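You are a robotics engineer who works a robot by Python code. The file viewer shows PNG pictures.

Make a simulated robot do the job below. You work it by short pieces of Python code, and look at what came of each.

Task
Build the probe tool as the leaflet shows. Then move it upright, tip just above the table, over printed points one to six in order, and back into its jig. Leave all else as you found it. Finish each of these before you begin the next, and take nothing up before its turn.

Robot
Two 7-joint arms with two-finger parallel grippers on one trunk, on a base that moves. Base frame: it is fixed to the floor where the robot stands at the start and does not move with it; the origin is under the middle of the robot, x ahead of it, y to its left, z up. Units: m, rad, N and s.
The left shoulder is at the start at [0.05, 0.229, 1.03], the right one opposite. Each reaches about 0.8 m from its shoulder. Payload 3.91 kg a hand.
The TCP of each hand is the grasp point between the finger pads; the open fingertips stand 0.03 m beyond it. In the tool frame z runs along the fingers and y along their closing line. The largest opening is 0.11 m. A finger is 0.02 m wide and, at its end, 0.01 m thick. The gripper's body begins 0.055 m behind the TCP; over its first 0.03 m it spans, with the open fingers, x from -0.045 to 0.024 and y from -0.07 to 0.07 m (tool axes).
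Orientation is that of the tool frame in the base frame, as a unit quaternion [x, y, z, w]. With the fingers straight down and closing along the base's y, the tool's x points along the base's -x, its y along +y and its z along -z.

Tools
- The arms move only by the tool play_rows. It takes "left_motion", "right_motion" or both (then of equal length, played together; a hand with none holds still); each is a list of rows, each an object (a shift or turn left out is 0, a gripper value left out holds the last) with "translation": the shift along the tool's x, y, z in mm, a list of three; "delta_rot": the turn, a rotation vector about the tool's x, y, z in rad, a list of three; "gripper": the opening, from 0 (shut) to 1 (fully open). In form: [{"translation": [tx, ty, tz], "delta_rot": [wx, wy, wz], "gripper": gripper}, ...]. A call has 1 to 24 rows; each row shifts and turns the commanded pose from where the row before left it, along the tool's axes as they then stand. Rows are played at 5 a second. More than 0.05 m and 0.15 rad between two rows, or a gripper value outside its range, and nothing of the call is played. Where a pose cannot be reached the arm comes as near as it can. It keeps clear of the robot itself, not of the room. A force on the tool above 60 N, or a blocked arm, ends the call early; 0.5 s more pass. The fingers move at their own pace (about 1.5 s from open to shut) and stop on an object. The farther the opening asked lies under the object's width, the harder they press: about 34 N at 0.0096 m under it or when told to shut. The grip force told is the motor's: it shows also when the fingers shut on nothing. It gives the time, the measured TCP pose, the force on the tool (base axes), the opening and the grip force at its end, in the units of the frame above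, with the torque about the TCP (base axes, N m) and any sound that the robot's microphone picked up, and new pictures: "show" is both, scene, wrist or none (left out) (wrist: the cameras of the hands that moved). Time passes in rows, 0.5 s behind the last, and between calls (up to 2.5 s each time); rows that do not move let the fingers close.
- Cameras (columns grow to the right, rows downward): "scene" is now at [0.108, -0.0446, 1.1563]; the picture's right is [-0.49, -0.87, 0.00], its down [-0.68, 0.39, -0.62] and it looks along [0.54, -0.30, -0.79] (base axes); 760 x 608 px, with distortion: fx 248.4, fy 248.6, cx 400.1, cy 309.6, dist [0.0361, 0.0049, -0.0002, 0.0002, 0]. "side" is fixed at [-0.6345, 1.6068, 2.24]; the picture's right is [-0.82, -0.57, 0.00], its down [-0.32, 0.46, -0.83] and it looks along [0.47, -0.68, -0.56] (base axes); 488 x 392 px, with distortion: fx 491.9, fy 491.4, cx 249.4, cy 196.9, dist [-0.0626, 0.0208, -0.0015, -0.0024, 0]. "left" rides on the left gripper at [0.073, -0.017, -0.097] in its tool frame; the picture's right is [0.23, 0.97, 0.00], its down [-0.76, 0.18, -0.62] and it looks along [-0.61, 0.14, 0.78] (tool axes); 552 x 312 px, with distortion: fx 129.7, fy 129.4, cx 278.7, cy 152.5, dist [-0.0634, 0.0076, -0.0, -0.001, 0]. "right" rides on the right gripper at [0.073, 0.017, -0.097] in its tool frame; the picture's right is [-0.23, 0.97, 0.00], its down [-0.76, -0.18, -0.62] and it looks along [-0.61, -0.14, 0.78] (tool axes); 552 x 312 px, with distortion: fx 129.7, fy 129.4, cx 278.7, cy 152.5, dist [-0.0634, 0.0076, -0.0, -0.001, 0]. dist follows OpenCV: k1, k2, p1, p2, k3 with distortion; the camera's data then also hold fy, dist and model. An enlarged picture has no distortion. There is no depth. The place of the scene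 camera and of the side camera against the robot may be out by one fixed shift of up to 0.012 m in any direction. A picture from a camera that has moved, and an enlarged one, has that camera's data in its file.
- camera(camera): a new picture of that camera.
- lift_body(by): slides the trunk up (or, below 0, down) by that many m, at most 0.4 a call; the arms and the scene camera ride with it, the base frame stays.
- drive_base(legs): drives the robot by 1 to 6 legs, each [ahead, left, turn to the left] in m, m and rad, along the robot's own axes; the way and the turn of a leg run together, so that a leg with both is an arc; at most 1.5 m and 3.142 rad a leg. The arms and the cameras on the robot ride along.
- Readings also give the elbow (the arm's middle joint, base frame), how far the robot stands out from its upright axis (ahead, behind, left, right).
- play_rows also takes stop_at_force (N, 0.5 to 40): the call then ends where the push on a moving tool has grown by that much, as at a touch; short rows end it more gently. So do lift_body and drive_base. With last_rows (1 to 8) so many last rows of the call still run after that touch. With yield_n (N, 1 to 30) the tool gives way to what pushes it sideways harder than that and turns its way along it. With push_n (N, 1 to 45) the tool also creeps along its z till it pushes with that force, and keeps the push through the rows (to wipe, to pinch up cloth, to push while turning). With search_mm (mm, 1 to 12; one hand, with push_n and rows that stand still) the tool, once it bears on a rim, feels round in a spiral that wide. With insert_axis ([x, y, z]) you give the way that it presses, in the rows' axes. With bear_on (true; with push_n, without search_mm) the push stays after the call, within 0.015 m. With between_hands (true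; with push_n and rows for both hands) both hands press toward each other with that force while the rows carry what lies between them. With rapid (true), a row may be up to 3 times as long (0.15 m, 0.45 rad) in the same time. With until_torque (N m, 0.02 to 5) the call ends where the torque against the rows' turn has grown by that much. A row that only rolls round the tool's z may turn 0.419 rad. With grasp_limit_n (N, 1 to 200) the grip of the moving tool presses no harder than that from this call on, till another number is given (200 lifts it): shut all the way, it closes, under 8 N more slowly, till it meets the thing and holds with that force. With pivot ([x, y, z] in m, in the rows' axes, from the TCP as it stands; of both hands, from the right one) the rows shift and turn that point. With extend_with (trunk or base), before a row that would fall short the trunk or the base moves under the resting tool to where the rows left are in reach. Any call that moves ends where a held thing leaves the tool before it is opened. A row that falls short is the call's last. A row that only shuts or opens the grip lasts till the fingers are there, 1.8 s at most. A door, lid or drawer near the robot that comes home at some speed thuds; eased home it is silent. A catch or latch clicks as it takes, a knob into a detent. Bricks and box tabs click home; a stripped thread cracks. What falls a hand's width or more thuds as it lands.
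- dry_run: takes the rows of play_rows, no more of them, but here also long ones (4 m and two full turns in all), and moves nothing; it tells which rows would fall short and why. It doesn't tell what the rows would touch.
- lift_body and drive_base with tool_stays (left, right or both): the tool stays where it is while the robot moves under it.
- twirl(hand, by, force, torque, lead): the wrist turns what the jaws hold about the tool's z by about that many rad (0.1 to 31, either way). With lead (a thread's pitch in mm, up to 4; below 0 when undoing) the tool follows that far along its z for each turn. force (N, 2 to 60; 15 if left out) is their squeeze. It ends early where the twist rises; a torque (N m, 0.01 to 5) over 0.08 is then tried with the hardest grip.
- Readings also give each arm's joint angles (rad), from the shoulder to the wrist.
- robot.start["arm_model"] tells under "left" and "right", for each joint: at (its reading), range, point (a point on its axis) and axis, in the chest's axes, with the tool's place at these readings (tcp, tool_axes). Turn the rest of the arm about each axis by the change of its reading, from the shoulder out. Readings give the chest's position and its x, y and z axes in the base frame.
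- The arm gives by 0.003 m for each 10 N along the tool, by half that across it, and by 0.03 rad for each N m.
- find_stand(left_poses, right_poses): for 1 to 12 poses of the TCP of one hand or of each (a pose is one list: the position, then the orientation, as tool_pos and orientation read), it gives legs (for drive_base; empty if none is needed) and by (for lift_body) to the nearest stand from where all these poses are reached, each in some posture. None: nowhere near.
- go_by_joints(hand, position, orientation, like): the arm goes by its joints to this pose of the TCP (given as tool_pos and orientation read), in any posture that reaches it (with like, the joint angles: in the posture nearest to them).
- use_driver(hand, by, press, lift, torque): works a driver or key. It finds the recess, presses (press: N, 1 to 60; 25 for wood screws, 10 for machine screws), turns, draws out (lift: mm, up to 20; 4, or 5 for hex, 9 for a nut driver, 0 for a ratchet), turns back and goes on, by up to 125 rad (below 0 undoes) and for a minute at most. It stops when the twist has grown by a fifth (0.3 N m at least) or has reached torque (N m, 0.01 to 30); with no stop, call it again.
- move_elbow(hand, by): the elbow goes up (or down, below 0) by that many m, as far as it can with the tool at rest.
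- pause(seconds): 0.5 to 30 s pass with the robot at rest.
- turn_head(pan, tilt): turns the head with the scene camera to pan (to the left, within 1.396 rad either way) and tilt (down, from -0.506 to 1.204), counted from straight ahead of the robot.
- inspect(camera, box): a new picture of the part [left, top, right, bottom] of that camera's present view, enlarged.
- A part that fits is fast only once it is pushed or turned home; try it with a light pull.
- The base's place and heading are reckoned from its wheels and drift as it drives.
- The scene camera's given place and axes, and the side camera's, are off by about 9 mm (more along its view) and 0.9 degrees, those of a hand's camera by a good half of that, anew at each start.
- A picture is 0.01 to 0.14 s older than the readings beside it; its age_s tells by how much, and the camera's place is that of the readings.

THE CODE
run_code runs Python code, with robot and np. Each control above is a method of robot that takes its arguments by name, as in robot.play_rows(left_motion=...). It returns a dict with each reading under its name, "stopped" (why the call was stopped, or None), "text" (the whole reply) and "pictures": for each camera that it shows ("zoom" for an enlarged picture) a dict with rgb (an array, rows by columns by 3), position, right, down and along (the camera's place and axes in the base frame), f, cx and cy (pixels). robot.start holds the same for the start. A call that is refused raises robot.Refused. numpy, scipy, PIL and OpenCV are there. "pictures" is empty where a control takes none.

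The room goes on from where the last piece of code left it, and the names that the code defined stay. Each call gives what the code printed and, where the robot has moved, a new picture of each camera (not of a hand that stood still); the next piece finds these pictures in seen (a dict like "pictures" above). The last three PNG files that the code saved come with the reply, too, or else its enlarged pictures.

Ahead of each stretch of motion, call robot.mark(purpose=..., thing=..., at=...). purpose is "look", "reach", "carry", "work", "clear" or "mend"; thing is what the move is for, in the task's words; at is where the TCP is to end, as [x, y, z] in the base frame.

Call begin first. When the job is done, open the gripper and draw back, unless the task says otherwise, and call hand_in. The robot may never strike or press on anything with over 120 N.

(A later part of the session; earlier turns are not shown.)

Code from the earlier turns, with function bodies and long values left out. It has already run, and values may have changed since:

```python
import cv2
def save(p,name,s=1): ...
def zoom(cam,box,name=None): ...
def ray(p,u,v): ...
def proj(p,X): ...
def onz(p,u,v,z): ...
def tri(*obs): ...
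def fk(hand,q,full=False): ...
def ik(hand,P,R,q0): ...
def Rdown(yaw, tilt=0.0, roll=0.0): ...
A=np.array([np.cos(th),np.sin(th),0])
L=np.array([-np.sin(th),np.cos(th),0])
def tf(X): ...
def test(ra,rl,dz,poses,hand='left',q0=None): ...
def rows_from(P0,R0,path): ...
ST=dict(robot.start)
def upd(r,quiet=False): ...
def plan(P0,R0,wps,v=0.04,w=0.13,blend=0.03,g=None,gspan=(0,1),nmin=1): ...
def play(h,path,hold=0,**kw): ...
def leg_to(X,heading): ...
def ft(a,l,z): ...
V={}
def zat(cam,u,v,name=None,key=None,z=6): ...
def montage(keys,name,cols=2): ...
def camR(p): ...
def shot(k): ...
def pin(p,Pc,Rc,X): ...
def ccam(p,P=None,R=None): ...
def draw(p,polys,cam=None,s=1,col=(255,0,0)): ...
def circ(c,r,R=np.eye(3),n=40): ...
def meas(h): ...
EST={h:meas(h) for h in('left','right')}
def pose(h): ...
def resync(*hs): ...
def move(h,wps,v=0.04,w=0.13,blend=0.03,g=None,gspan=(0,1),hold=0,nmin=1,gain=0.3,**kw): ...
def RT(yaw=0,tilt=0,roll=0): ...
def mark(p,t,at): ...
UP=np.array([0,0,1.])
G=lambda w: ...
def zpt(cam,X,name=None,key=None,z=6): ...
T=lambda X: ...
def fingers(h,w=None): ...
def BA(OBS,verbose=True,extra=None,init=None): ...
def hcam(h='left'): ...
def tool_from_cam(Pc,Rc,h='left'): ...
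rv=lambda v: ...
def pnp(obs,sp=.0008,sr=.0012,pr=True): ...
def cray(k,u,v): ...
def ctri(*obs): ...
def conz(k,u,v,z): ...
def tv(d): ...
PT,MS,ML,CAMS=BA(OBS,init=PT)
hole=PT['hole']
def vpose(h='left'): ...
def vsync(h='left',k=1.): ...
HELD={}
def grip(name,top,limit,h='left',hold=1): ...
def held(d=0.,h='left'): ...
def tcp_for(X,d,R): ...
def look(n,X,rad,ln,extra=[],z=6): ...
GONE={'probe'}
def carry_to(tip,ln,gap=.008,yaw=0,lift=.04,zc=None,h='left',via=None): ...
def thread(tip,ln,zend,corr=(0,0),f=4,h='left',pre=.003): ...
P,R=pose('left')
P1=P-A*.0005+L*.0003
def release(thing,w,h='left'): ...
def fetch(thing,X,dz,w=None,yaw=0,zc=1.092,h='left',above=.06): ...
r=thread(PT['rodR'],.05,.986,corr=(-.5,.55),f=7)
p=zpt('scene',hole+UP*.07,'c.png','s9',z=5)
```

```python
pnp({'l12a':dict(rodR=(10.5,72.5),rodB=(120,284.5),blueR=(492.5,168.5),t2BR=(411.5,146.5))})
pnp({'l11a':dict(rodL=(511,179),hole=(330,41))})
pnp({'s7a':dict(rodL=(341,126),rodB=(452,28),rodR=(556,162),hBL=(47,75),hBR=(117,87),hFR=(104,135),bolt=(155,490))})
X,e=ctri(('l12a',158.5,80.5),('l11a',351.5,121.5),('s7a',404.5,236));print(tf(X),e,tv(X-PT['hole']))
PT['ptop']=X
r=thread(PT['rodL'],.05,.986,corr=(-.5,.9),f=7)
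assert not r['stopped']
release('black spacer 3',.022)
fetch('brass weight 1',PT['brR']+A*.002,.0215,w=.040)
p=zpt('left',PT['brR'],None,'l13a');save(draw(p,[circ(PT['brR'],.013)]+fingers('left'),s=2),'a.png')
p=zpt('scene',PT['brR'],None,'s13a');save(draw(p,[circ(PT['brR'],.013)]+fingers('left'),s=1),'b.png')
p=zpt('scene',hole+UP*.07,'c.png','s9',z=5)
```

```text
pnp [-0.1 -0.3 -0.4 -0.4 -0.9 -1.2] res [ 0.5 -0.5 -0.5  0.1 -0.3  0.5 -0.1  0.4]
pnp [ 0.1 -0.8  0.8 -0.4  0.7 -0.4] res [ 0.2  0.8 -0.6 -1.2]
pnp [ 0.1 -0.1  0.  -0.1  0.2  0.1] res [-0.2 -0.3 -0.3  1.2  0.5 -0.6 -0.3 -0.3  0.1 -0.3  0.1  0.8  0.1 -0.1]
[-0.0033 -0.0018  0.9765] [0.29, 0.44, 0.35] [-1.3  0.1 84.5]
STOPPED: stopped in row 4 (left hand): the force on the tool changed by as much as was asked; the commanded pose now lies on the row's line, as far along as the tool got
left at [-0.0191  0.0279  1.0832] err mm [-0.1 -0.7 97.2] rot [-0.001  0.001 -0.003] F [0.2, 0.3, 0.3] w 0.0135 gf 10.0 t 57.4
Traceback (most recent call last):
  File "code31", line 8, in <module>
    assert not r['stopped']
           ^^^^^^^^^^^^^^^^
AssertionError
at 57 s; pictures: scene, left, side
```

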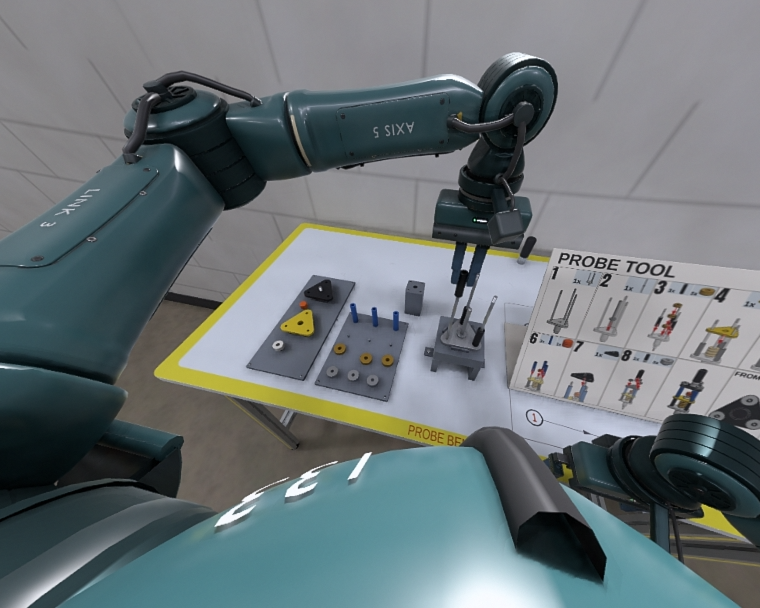

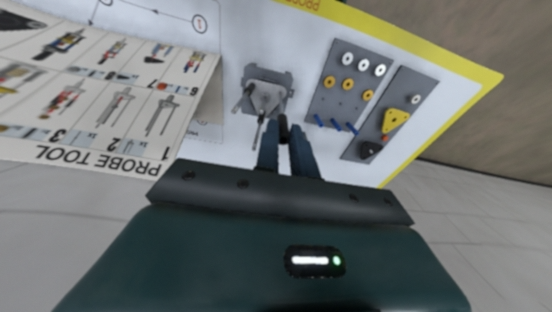

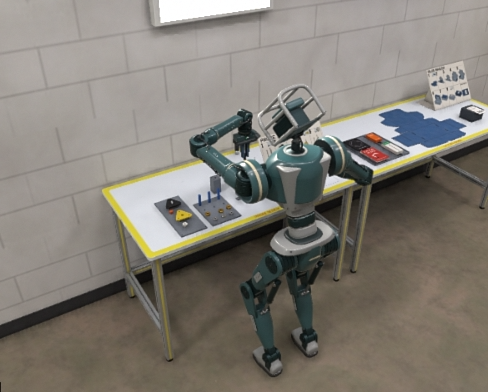

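```python
vsync(k=1);print(tv(held(.05)-PT['rodL']),tv(held(0)-PT['rodL']))
look(14,PT['rodL']+UP*.0,.0065,.05)
```

```text
[ -0.7   0.6 -14. ] [-0.3  0.7 36. ]
at 57 s; pictures: a.png, b.png
```

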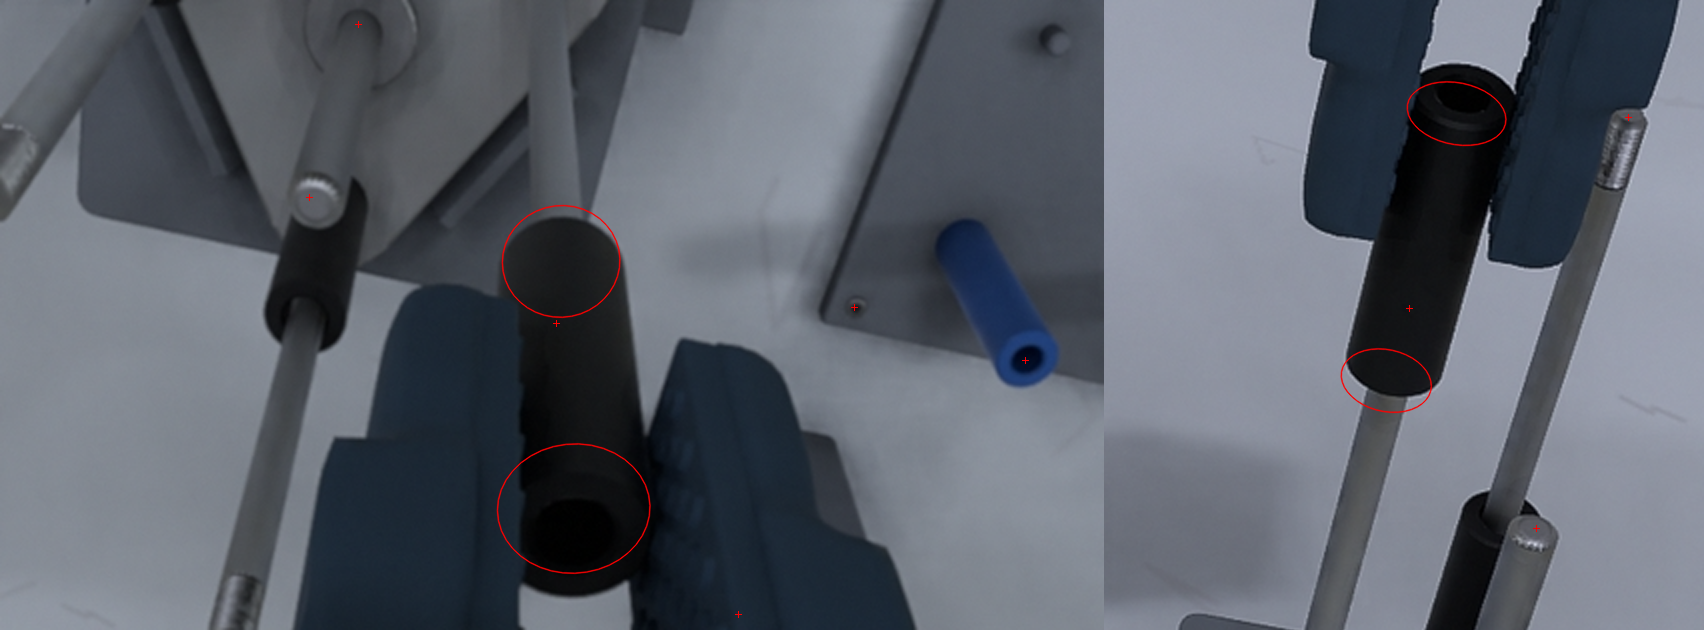

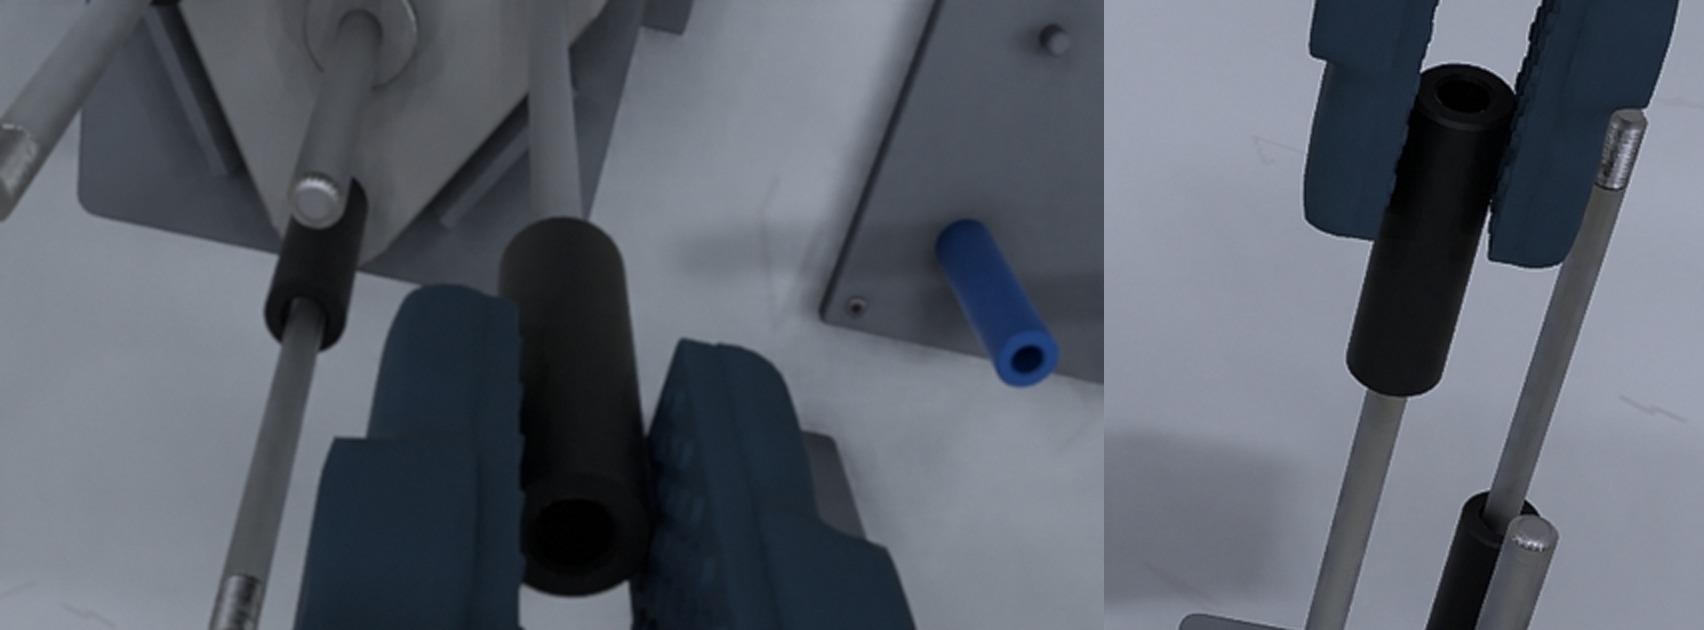

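```python
P,R=pose('left');P1=P+A*.0004-L*.0003
r=move('left',[(P1-UP*.0003,None),(np.r_[P1[:2],.986],None)],v=.012,blend=.0005,gain=0,stop_at_force=6,hold=2)
assert not r['stopped']
release('black spacer 3',.022)
fetch('brass weight 1',PT['brR']+A*.002,.0215,w=.040)
p=zpt('left',PT['brR'],None,'l13a');save(draw(p,[circ(PT['brR'],.013)]+fingers('left'),s=2),'a.png')
p=zpt('scene',PT['brR'],None,'s13a');save(draw(p,[circ(PT['brR'],.013)]+fingers('left'),s=1),'b.png')
p=zpt('scene',hole+UP*.07,'c.png','s9',z=5)
```

```text
left at [-0.0178  0.0285  0.9872] err mm [1.  0.4 1.2] rot [ 0.002 -0.001 -0.002] F [0.4, 0.6, 0.2] w 0.0135 gf 9.6 t 61.9 left_mean force: [0.02, 0.66, 0.36] right_mean force: [-0.14, 0.64, -0.24]
left at [-0.0177  0.0284  0.9872] err mm [1.1 0.3 1.2] rot [ 0.002 -0.001 -0.002] F [0.5, -0.5, -0.1] w 0.0225 gf 0.0 t 62.7 left_mean force: [-0.09, 0.49, 0.29] right_mean force: [-0.23, 0.12, -0.24]
at grasp, off [-0.1  0.6  2.1] w 0.0406 F [-0.1, 0.5, -0.1]
at 66 s; pictures: scene, left, side, a.png, b.png, c.png
```

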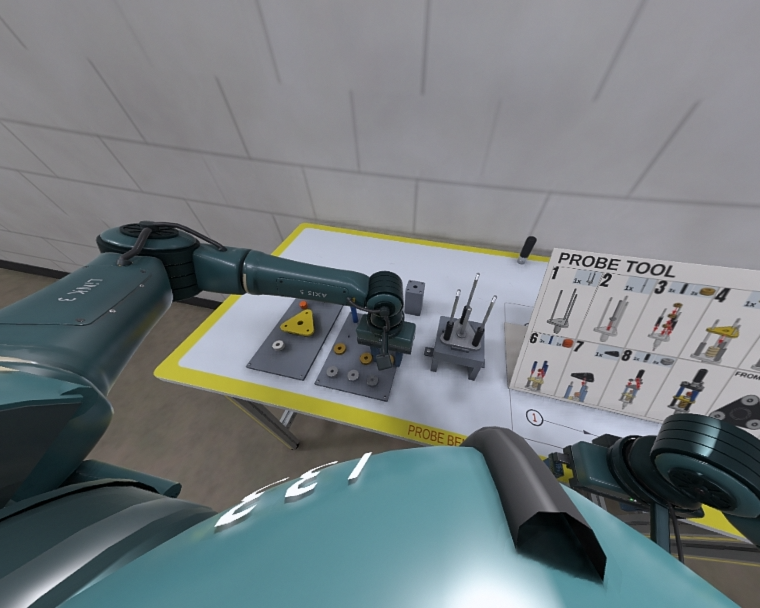

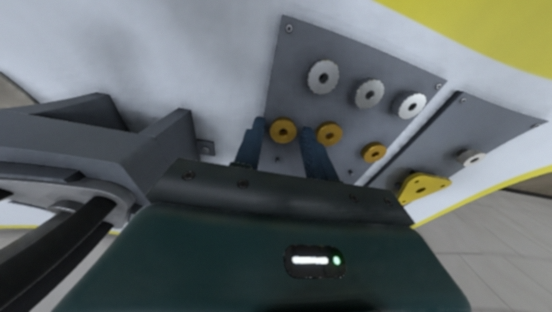

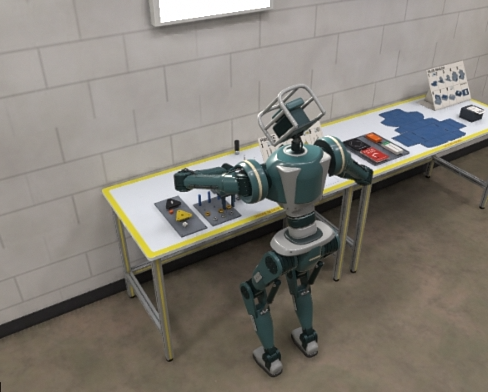

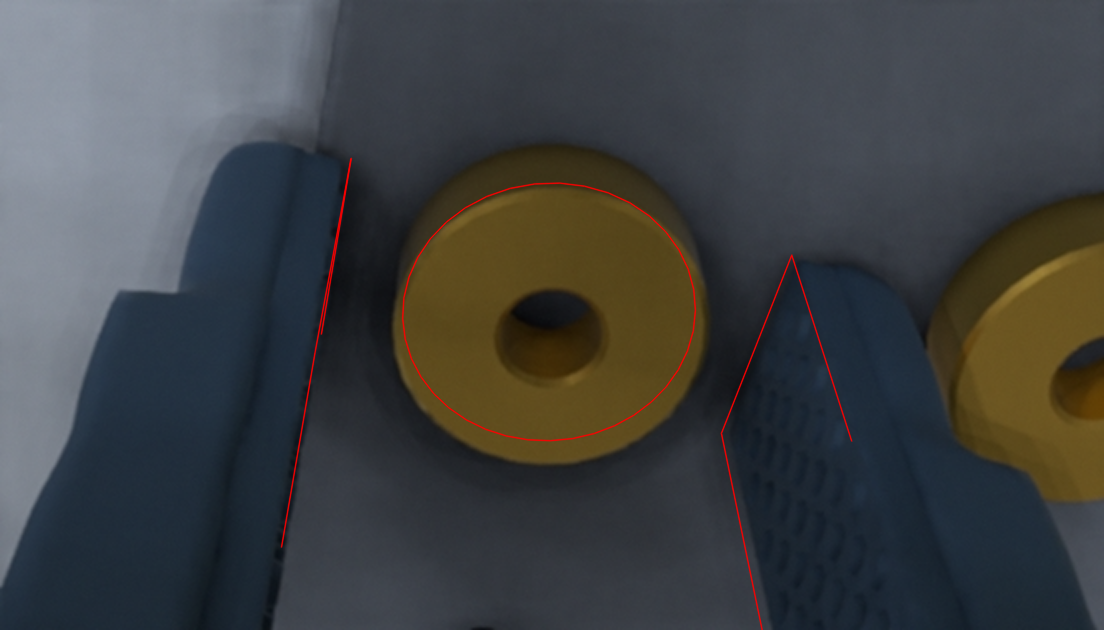

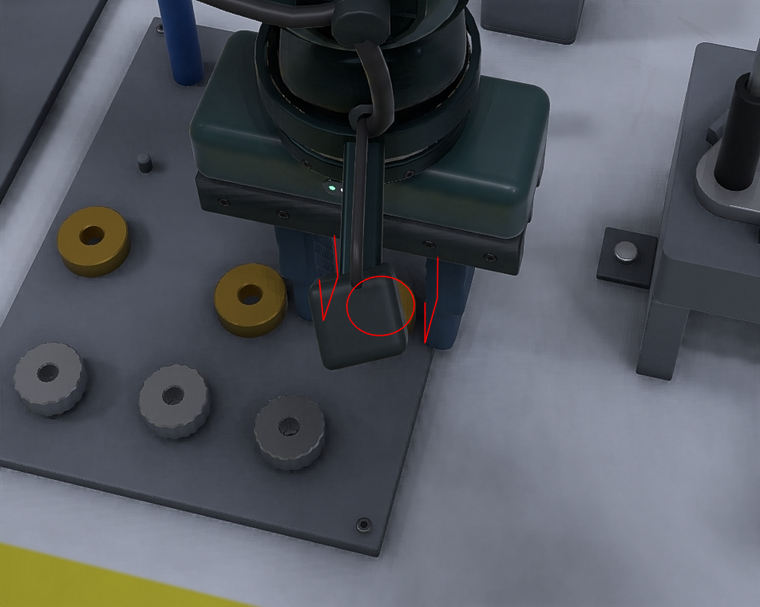

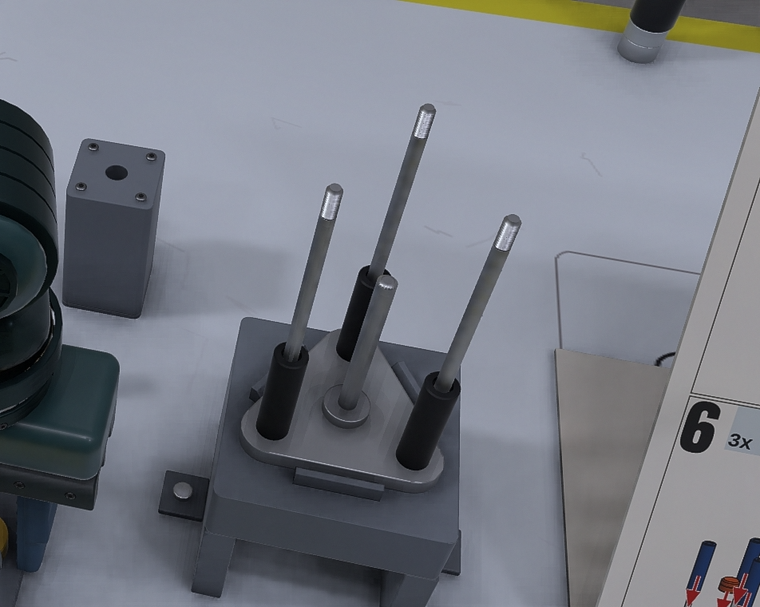

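```python
# tracker for the frame in its jig, from the scene camera
def gray(p): return cv2.cvtColor(p['rgb'],cv2.COLOR_RGB2GRAY).astype(np.float32)
JBOX=[396,268,523,369]
def jshot(key):
    p=zoom('scene',JBOX);p['cam']='scene';V[key]=p;CAMS.pop(key,None);return p
REF=jshot('s15j');save(draw(REF,[[PT[k]] for k in('hBL','hBR','hFL','hFR','bolt','rodL','rodR','rodB','ptop')],s=2),'c.png')
def intool(k,u,v,z=None,h='left'):
    p=V[k];Pc,Rc=hcam(h);d=Rc@np.array([(u-p['cx'])/p['f'],(v-p['cy'])/p['f'],1]);return Pc+d*(z-Pc[2])/d[2]
grip('brR',PT['brR'],14);GONE.add('brR');assert .025<ST['left_grip_width']<.03
p=zpt('left',held(0),None,'l16a')
Pc,Rc=hcam();t=HELD['top']
save(draw(p,[circ(t,.014),circ(t,.0045),circ(t+[0,0,.01],.014)],cam=(Pc,Rc),s=2),'a.png')
```

```text
left at [-0.0545  0.1495  0.8401] err mm [-0.3  0.4  0.7] rot [-0.001 -0.001  0.001] F [0.1, -0.1, -0.4] w 0.0267 gf 13.3 t 67.5 left_mean force: [-0.08, 0.2, -0.14] right_mean force: [-0.08, 0.15, 0.13]
in hand mm [ 2.  -0.8 23.8]
at 68 s; pictures: scene, left, side, c.png, a.png
```

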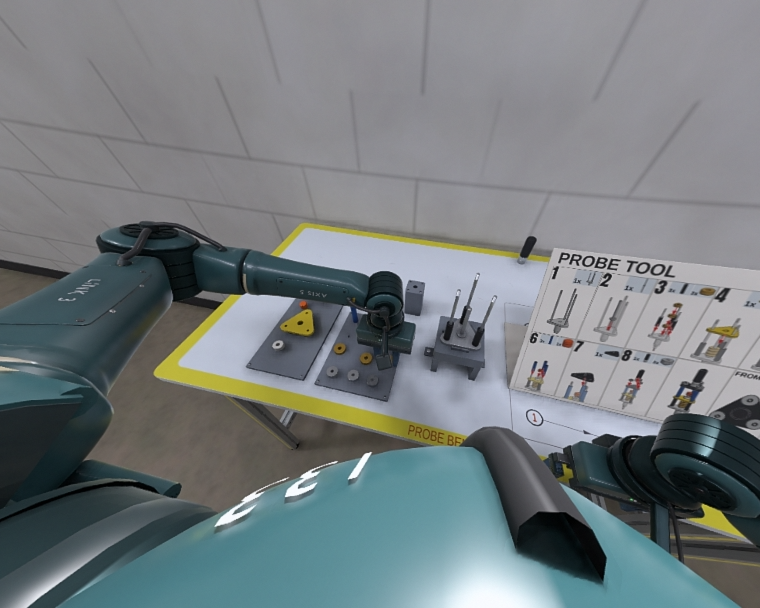

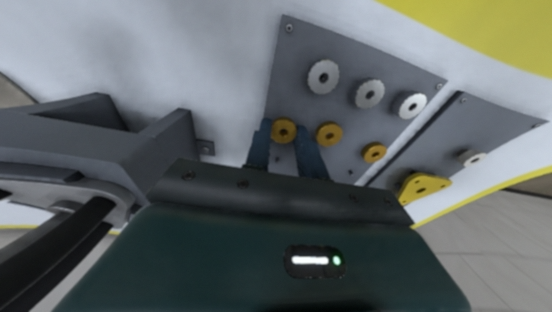

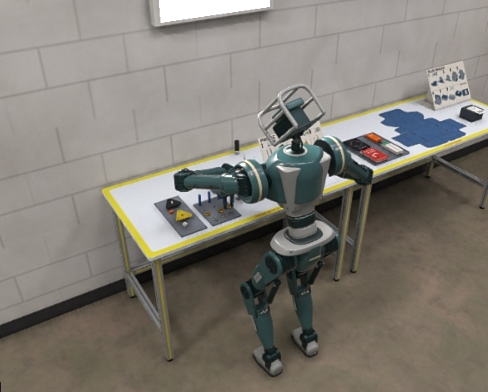

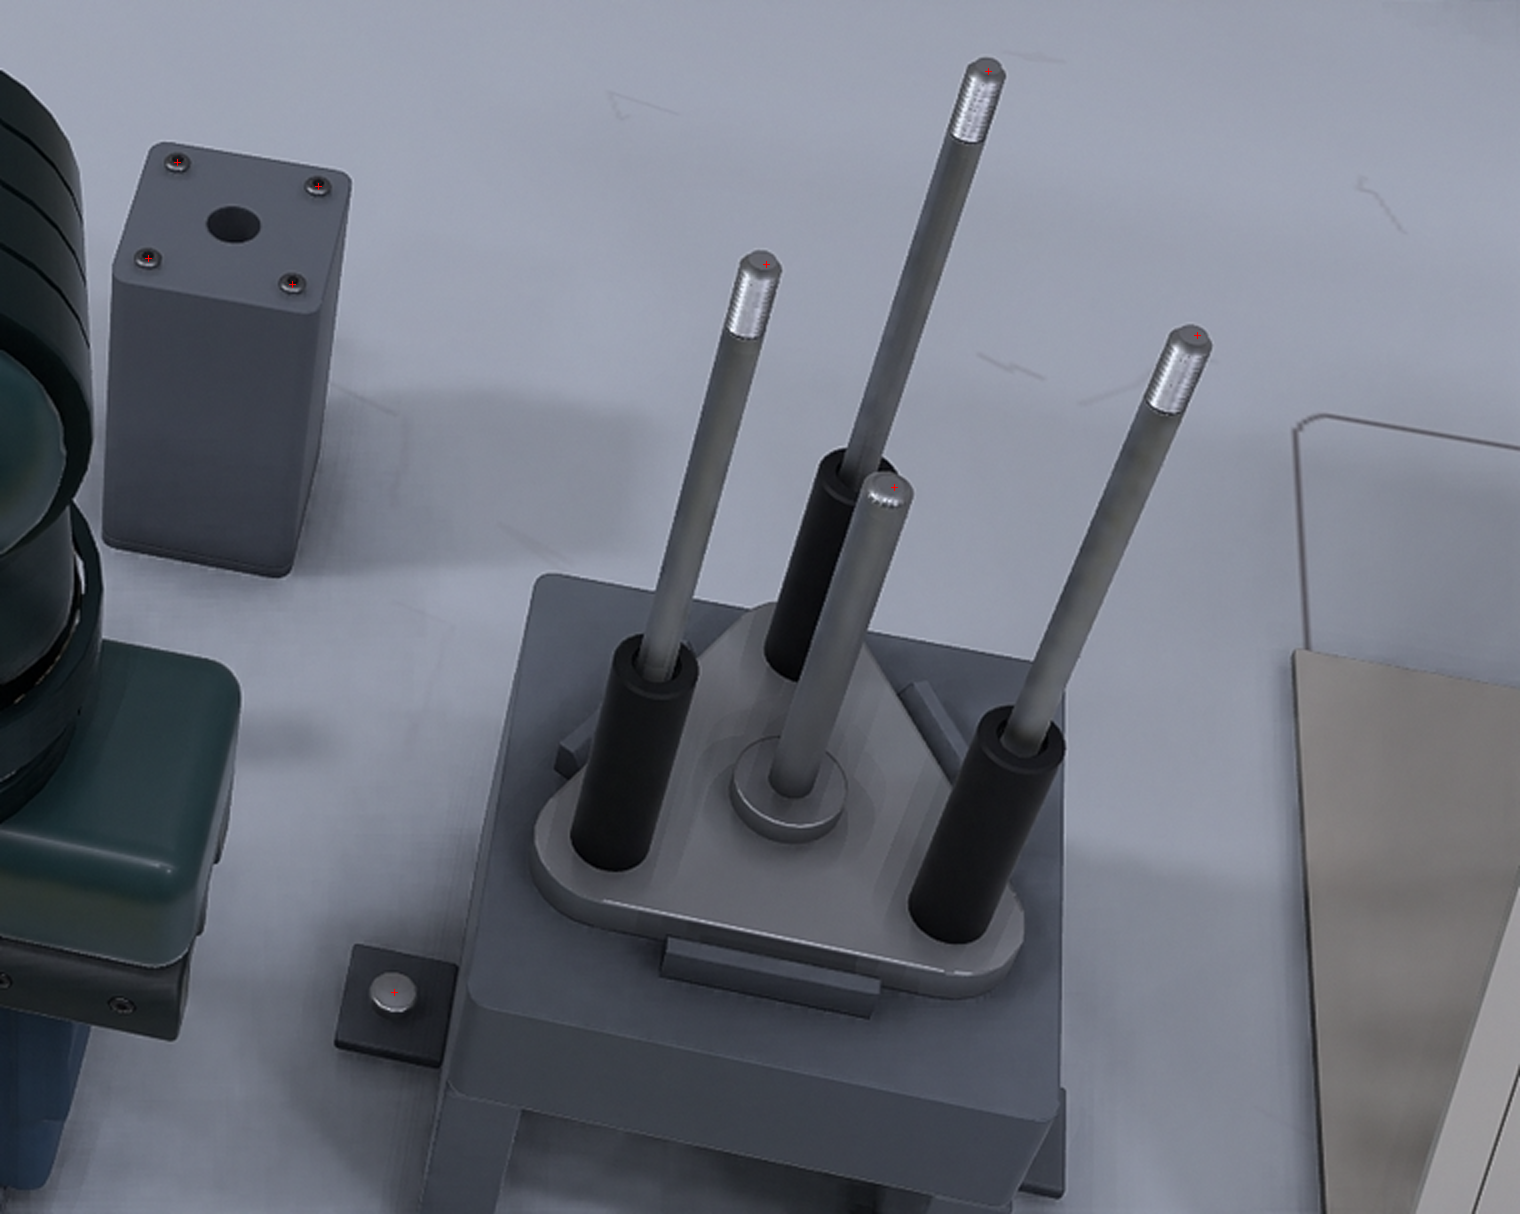

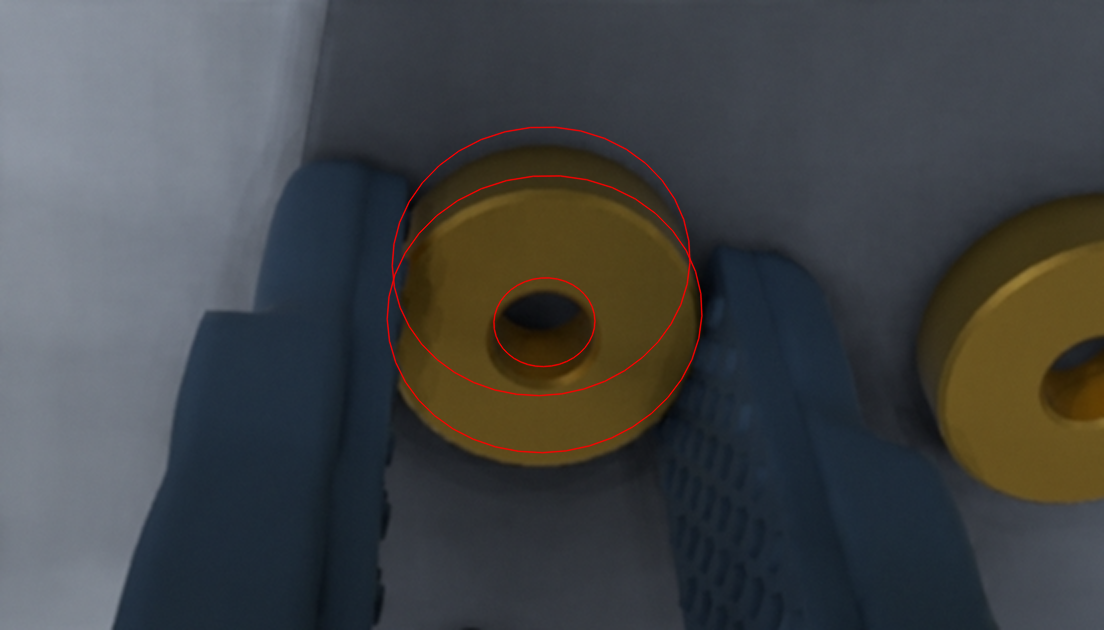

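```python
h2=lambda u,v:((u+.5)/2-.5,(v+.5)/2-.5)
FIX=dict(hBL=h2(177,161),hBR=h2(318,185),hFL=h2(148,257),hFR=h2(292,283),bolt=h2(393,991))
MOV=dict(rodL=h2(761,260),rodB=h2(986,67),rodR=h2(1190,334),ptop=h2(888,484))
pnp({'s15j':FIX})
for n,uv in MOV.items():
    X=conz('s15j',*uv,PT[n][2]);print(n,tv(X-PT[n]));PT[n]=X
print(tv((PT['rodL']+PT['rodR']+PT['rodB'])/3-PT['ptop']),[np.linalg.norm(PT[a]-PT[b]).round(4) for a,b in(('rodL','rodR'),('rodL','rodB'),('rodR','rodB'))])
def match(ref,new,uv,r=11,s=14):
    u,v=int(round(uv[0])),int(round(uv[1]));t=ref[v-r:v+r+1,u-r:u+r+1];w=new[max(v-r-s,0):v+r+s+1,max(u-r-s,0):u+r+s+1]
    m=cv2.matchTemplate(w,t,cv2.TM_CCOEFF_NORMED);_,q,_,(x,y)=cv2.minMaxLoc(m)
    if not(0<x<m.shape[1]-1 and 0<y<m.shape[0]-1): return None,0
    sub=lambda a,b,c:.5*(a-c)/(a-2*b+c)
    return (uv[0]+x+sub(*m[y,x-1:x+2])+max(u-r-s,0)+r-u,uv[1]+y+sub(*m[y-1:y+2,x])+max(v-r-s,0)+r-v),q
def track(key,names=('rodL','rodR','rodB','ptop'),qmin=.85):
    p=jshot(key);a,b=gray(REF),gray(p);ob={}
    for n,uv in FIX.items():
        w,q=match(a,b,uv)
        if q>qmin: ob[n]=w
    pnp({key:ob},pr=False);out={}
    for n in names:
        w,q=match(a,b,MOV[n])
        if q>qmin:
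            X=conz(key,*w,PT[n][2]);out[n]=(tv(X-PT[n])[:2].tolist(),round(q,2));PT[n]=X
    print('track',list(ob),out);return p
HELD['top']=intool('l16a',*h2(544,339),z=.0228);print(HELD['top'])
mark('carry','brass weight 1',[*PT['ptop'][:2],.986])
carry_to(PT['ptop'],.010,gap=.007,zc=1.082)
track('s17j')
look(17,held(0),.014,.010,extra=[circ(held(0),.005),circ(PT['ptop'],.0035)])
```

```text
pnp [-0.2 -0.  -0.  -0.2  0.3  0.2] res [-0.  -0.1 -0.1 -0.  -0.2  0.1 -0.   0.   0.4  0. ]
rodL [0.4 0.6 0. ]
rodB [0.6 0.2 0. ]
rodR [-0.2  0.9  0. ]
ptop [0.1 0.9 0. ]
[ 1.6 -0.2 55.7] [np.float64(0.0588), np.float64(0.0586), np.float64(0.0587)]
[0.0009 0.0002 0.0228]
left at [-0.003  -0.0028  1.0149] err mm [-0.7 -1.6 -1.4] rot [ 0.004 -0.001 -0.   ] F [-0.2, 0.7, -0.7] w 0.0266 gf 13.3 t 70.3
bottom vs tip [-0.4 -1.   5.5] top vs tip [-0.4 -1.  15.5]
track ['hBL', 'hBR', 'bolt'] {}
at 70 s; pictures: scene, left, side, a.png, b.png
```

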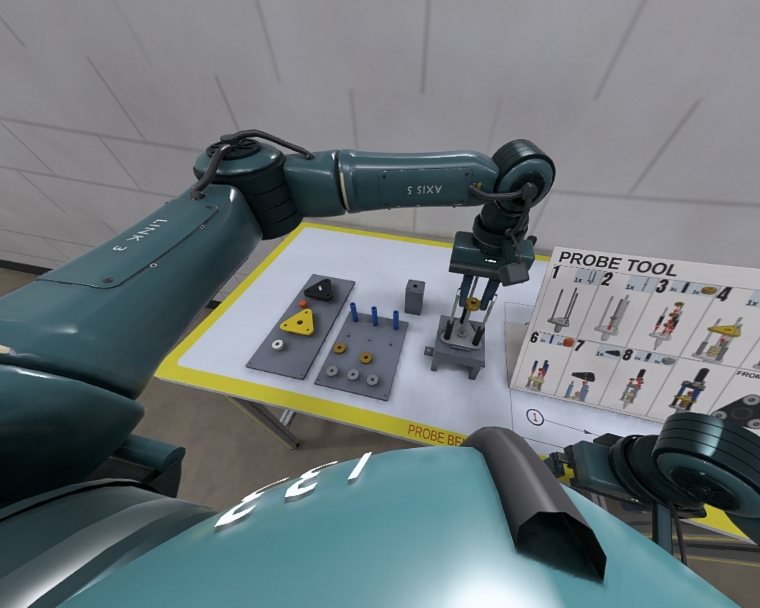

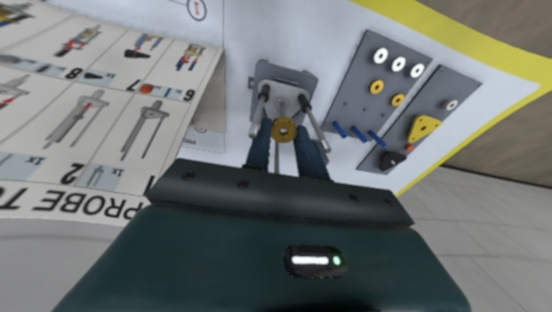

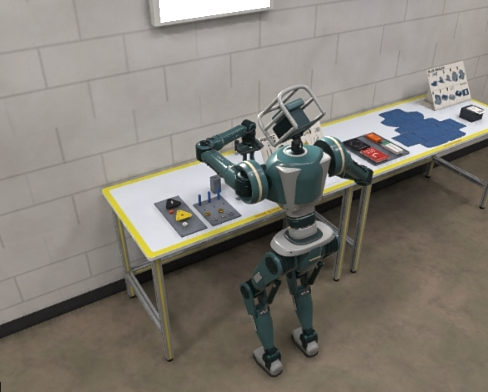

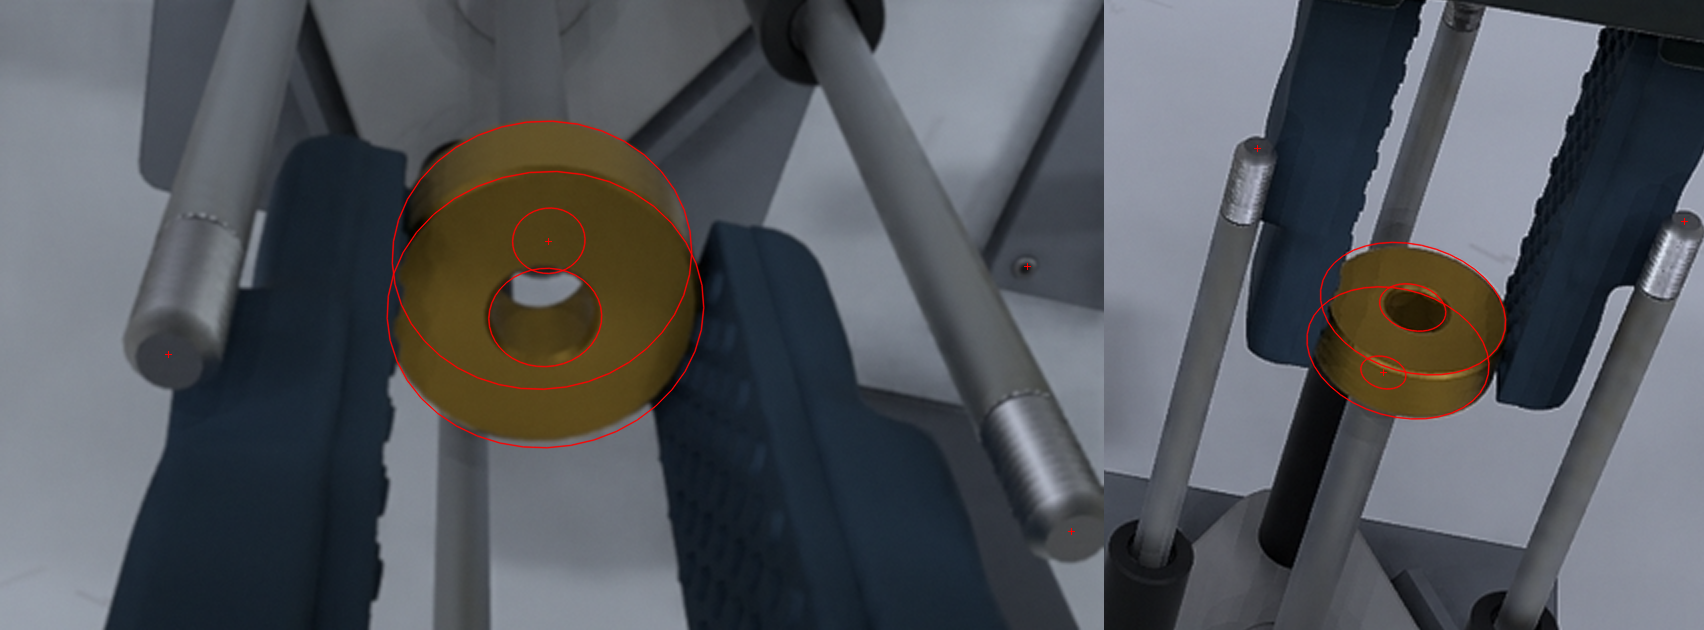

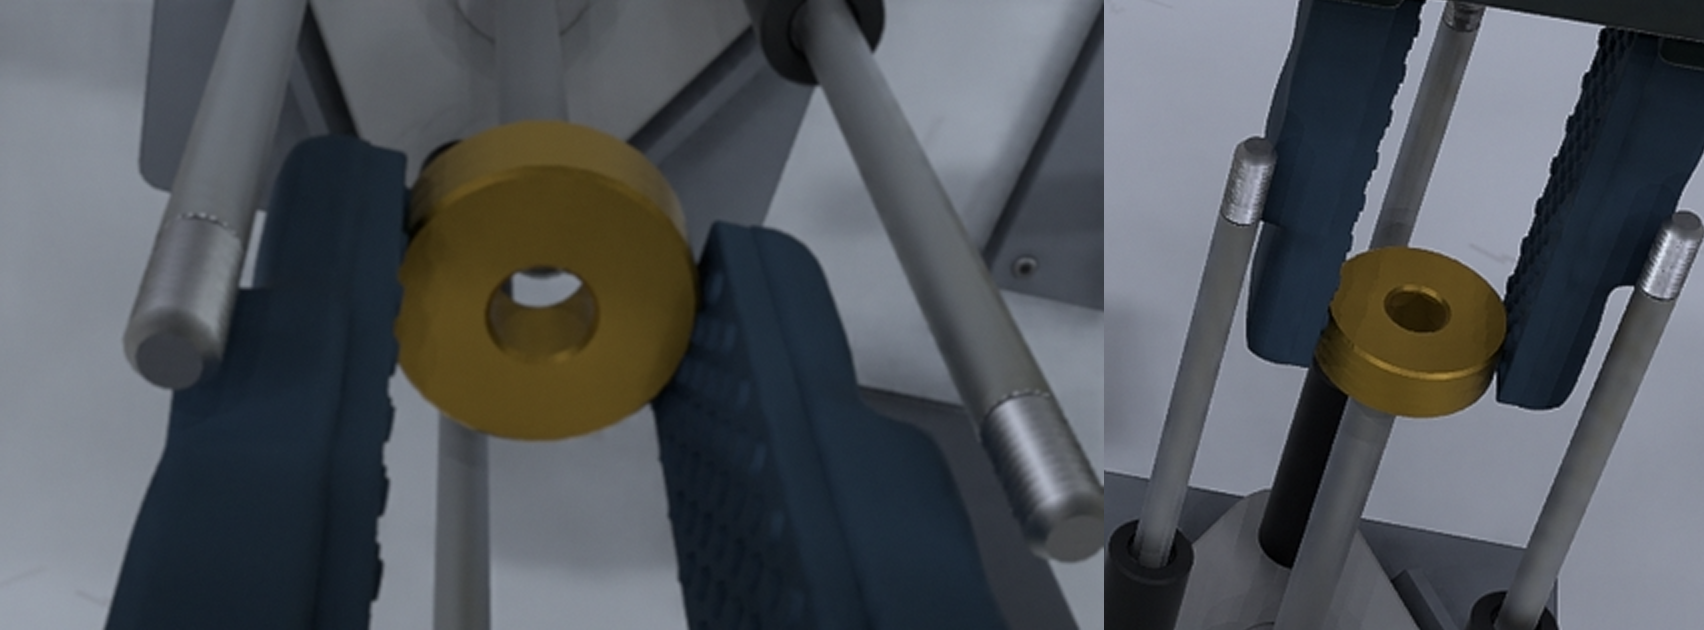

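```python
r=thread(PT['ptop'],.010,.990,corr=(.3,.2),f=5,pre=.002)
assert not r['stopped']
release('brass weight 1',.036)
fetch('brass weight 2',PT['brM']+A*.003,.0215,w=.040)
save(track('s18j'),'c.png')
grip('brM',PT['brM'],14);GONE.add('brM');assert .025<ST['left_grip_width']<.03
mark('carry','brass weight 2',[*PT['ptop'][:2],.99])
carry_to(PT['ptop'],.010,gap=.007,zc=1.082)
look(19,held(0),.0135,.010,extra=[circ(held(0),.005),circ(PT['ptop'],.0035)])
```

```text
left at [-0.0019 -0.0004  0.9912] err mm [0.  0.6 1.2] rot [ 0.002 -0.001  0.001] F [0.0, -0.7, -0.5] w 0.0266 gf 12.6 t 71.9 left_mean force: [0.6, -0.33, -0.71] right_mean force: [-0.68, 0.02, -0.14]
left at [-0.002  -0.0005  0.9912] err mm [-0.1  0.6  1.2] rot [ 0.002 -0.001  0.001] F [0.4, 0.5, 0.4] w 0.0355 gf 0.1 t 72.5 left_mean force: [0.09, -0.03, -0.07] right_mean force: [-0.16, -0.04, -0.33]
at grasp, off [1.1 1.2 0.9] w 0.0395 F [-0.1, 0.0, 2.6]
track ['hBL', 'hBR', 'hFL', 'hFR', 'bolt'] {'rodL': ([0.0, 0.0], 0.97), 'rodR': ([0.0, 0.0], 0.98), 'rodB': ([0.0, 0.0], 0.97), 'ptop': ([0.1, -0.1], 0.94)}
left at [-0.0584  0.1998  0.8387] err mm [0.8 0.  0.6] rot [-0.001  0.003 -0.   ] F [0.2, 0.4, 2.7] w 0.0272 gf 11.5 t 77.2 left_mean force: [0.06, 0.37, 2.93] right_mean force: [-0.09, 0.02, 0.02]
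in hand mm [ 4.3 -1.4 22.6]
left at [ 0.0005 -0.0012  1.0156] err mm [-0.6 -0.2 -0.4] rot [ 0.     0.002 -0.   ] F [-0.3, 0.3, -0.4] w 0.0272 gf 11.7 t 80.3
bottom vs tip [-1.2 -0.3  5.8] top vs tip [-1.2 -0.3 15.8]
at 80 s; pictures: scene, side, c.png, a.png, b.png
```

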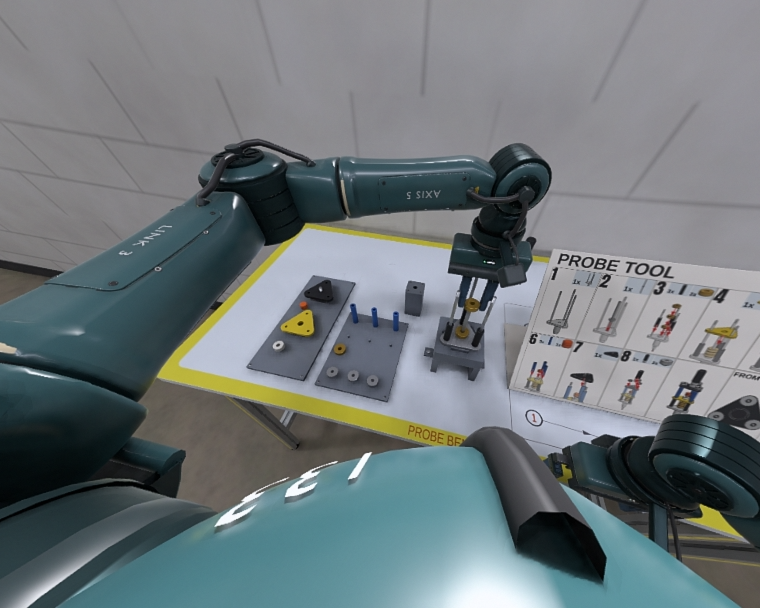

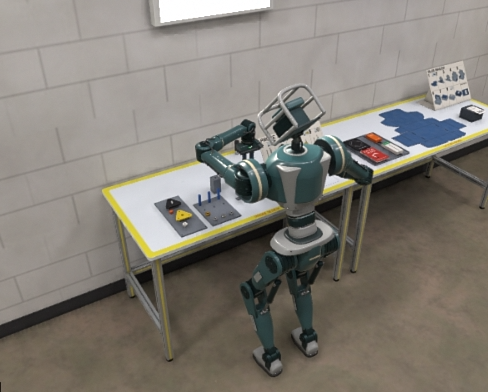

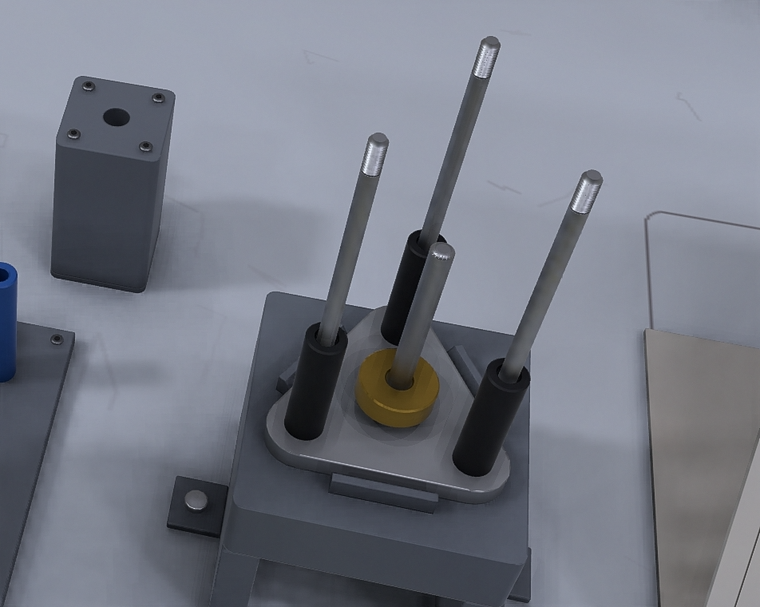

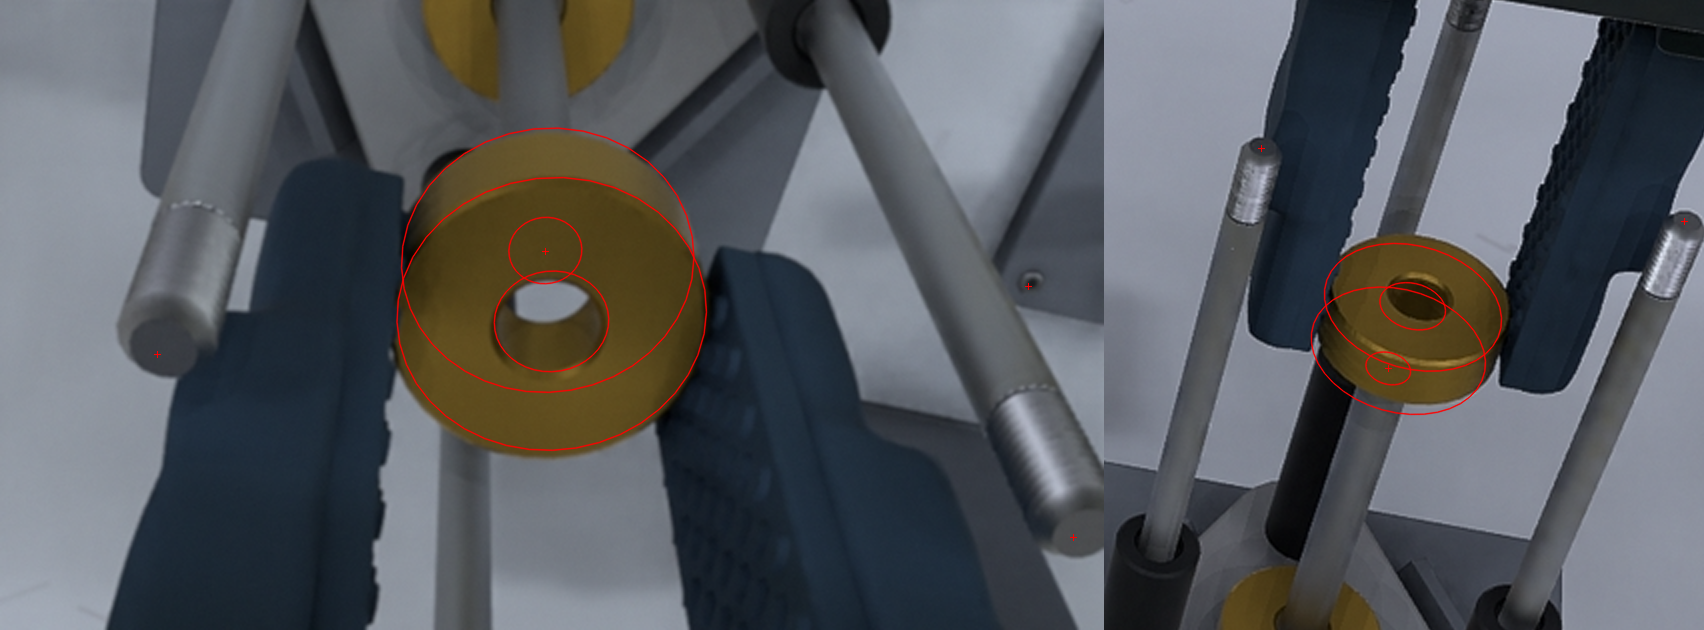

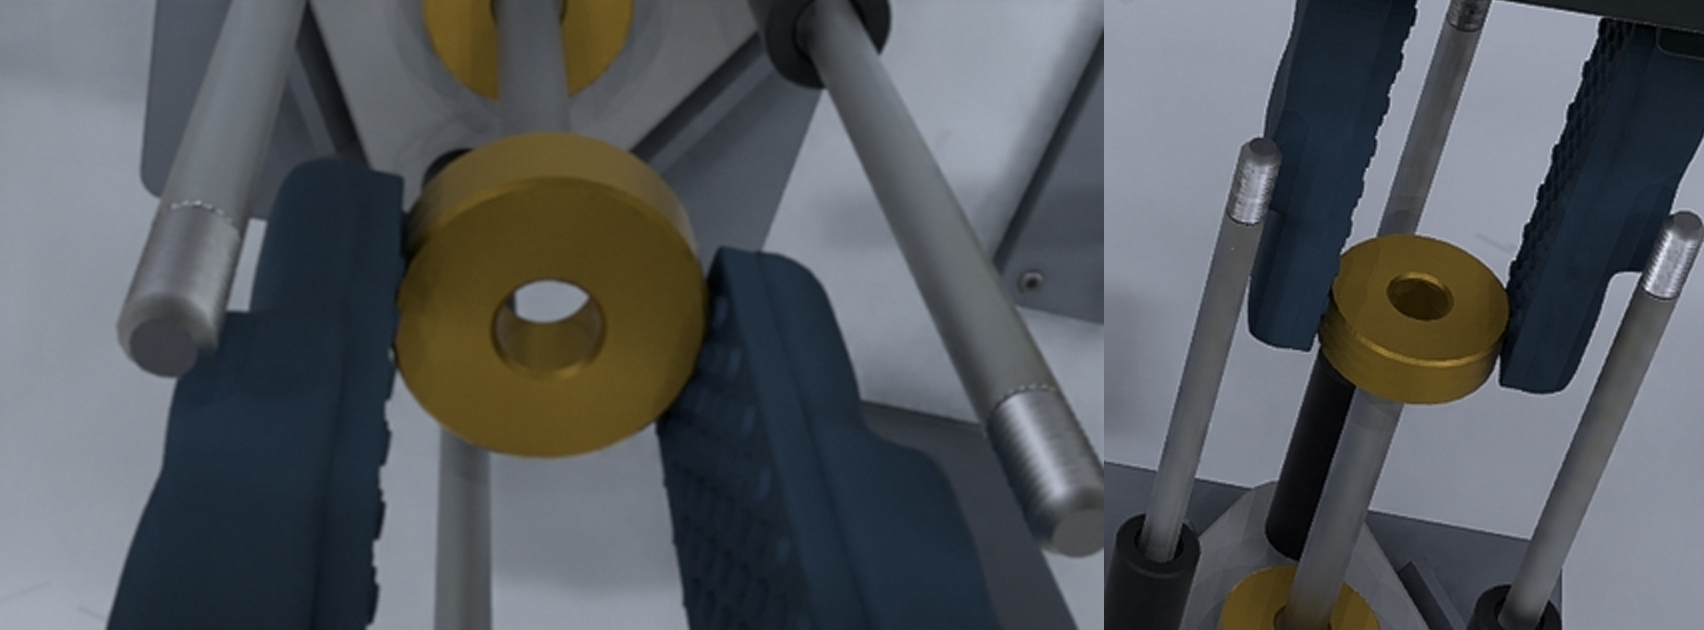

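```python
r=thread(PT['ptop'],.010,.990,corr=(-.1,.5),f=5,pre=.002)
assert not r['stopped']
release('brass weight 2',.036)
fetch('brass weight 3',PT['brL']+A*.0025,.0235,w=.040)
save(track('s20j'),'c.png')
grip('brL',PT['brL']+UP*.0005,14);GONE.add('brL');assert .025<ST['left_grip_width']<.03
mark('carry','brass weight 3',[*PT['ptop'][:2],.99])
carry_to(PT['ptop'],.010,gap=.007,zc=1.082)
look(21,held(0),.0135,.010,extra=[circ(held(0),.005),circ(PT['ptop'],.0035)])
```

```text
left at [ 0.0012 -0.0014  0.99  ] err mm [ 0.1 -1.   0. ] rot [-0.001 -0.002  0.001] F [0.0, 0.3, -0.6] w 0.0272 gf 12.0 t 81.9 left_mean force: [0.55, -0.24, -0.5] right_mean force: [0.23, 0.1, 0.24]
left at [ 0.0013 -0.0014  0.9901] err mm [ 0.2 -0.9  0.1] rot [-0.     0.     0.001] F [-0.1, 0.0, 0.7] w 0.0363 gf 0.1 t 82.5 left_mean force: [-0.02, -0.12, 0.05] right_mean force: [-0.14, 0.23, 0.23]
at grasp, off [ 0.4  0.8 -0.4] w 0.0403 F [0.2, -0.4, -0.2]
track ['hBL', 'hBR', 'hFL', 'hFR', 'bolt'] {'rodL': ([0.0, -0.1], 0.97), 'rodR': ([-0.0, -0.1], 0.97), 'rodB': ([-0.0, -0.1], 0.97), 'ptop': ([-0.2, -0.0], 0.97)}
left at [-0.0487  0.2694  0.8394] err mm [1.  0.2 0.5] rot [-0.003 -0.003  0.   ] F [0.2, -0.2, -0.3] w 0.0273 gf 13.2 t 87.3 left_mean force: [-0.07, -0.04, 0.01] right_mean force: [-0.12, 0.13, 0.08]
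in hand mm [ 2.9 -0.8 22.6]
left at [-0.0013 -0.0022  1.0163] err mm [-0.9 -1.2  0.2] rot [-0.005 -0.003 -0.   ] F [0.2, -0.3, 0.2] w 0.0273 gf 12.3 t 90.6
bottom vs tip [-0.5 -1.2  7.1] top vs tip [-0.5 -1.2 17.1]
at 91 s; pictures: scene, side, c.png, a.png, b.png
```

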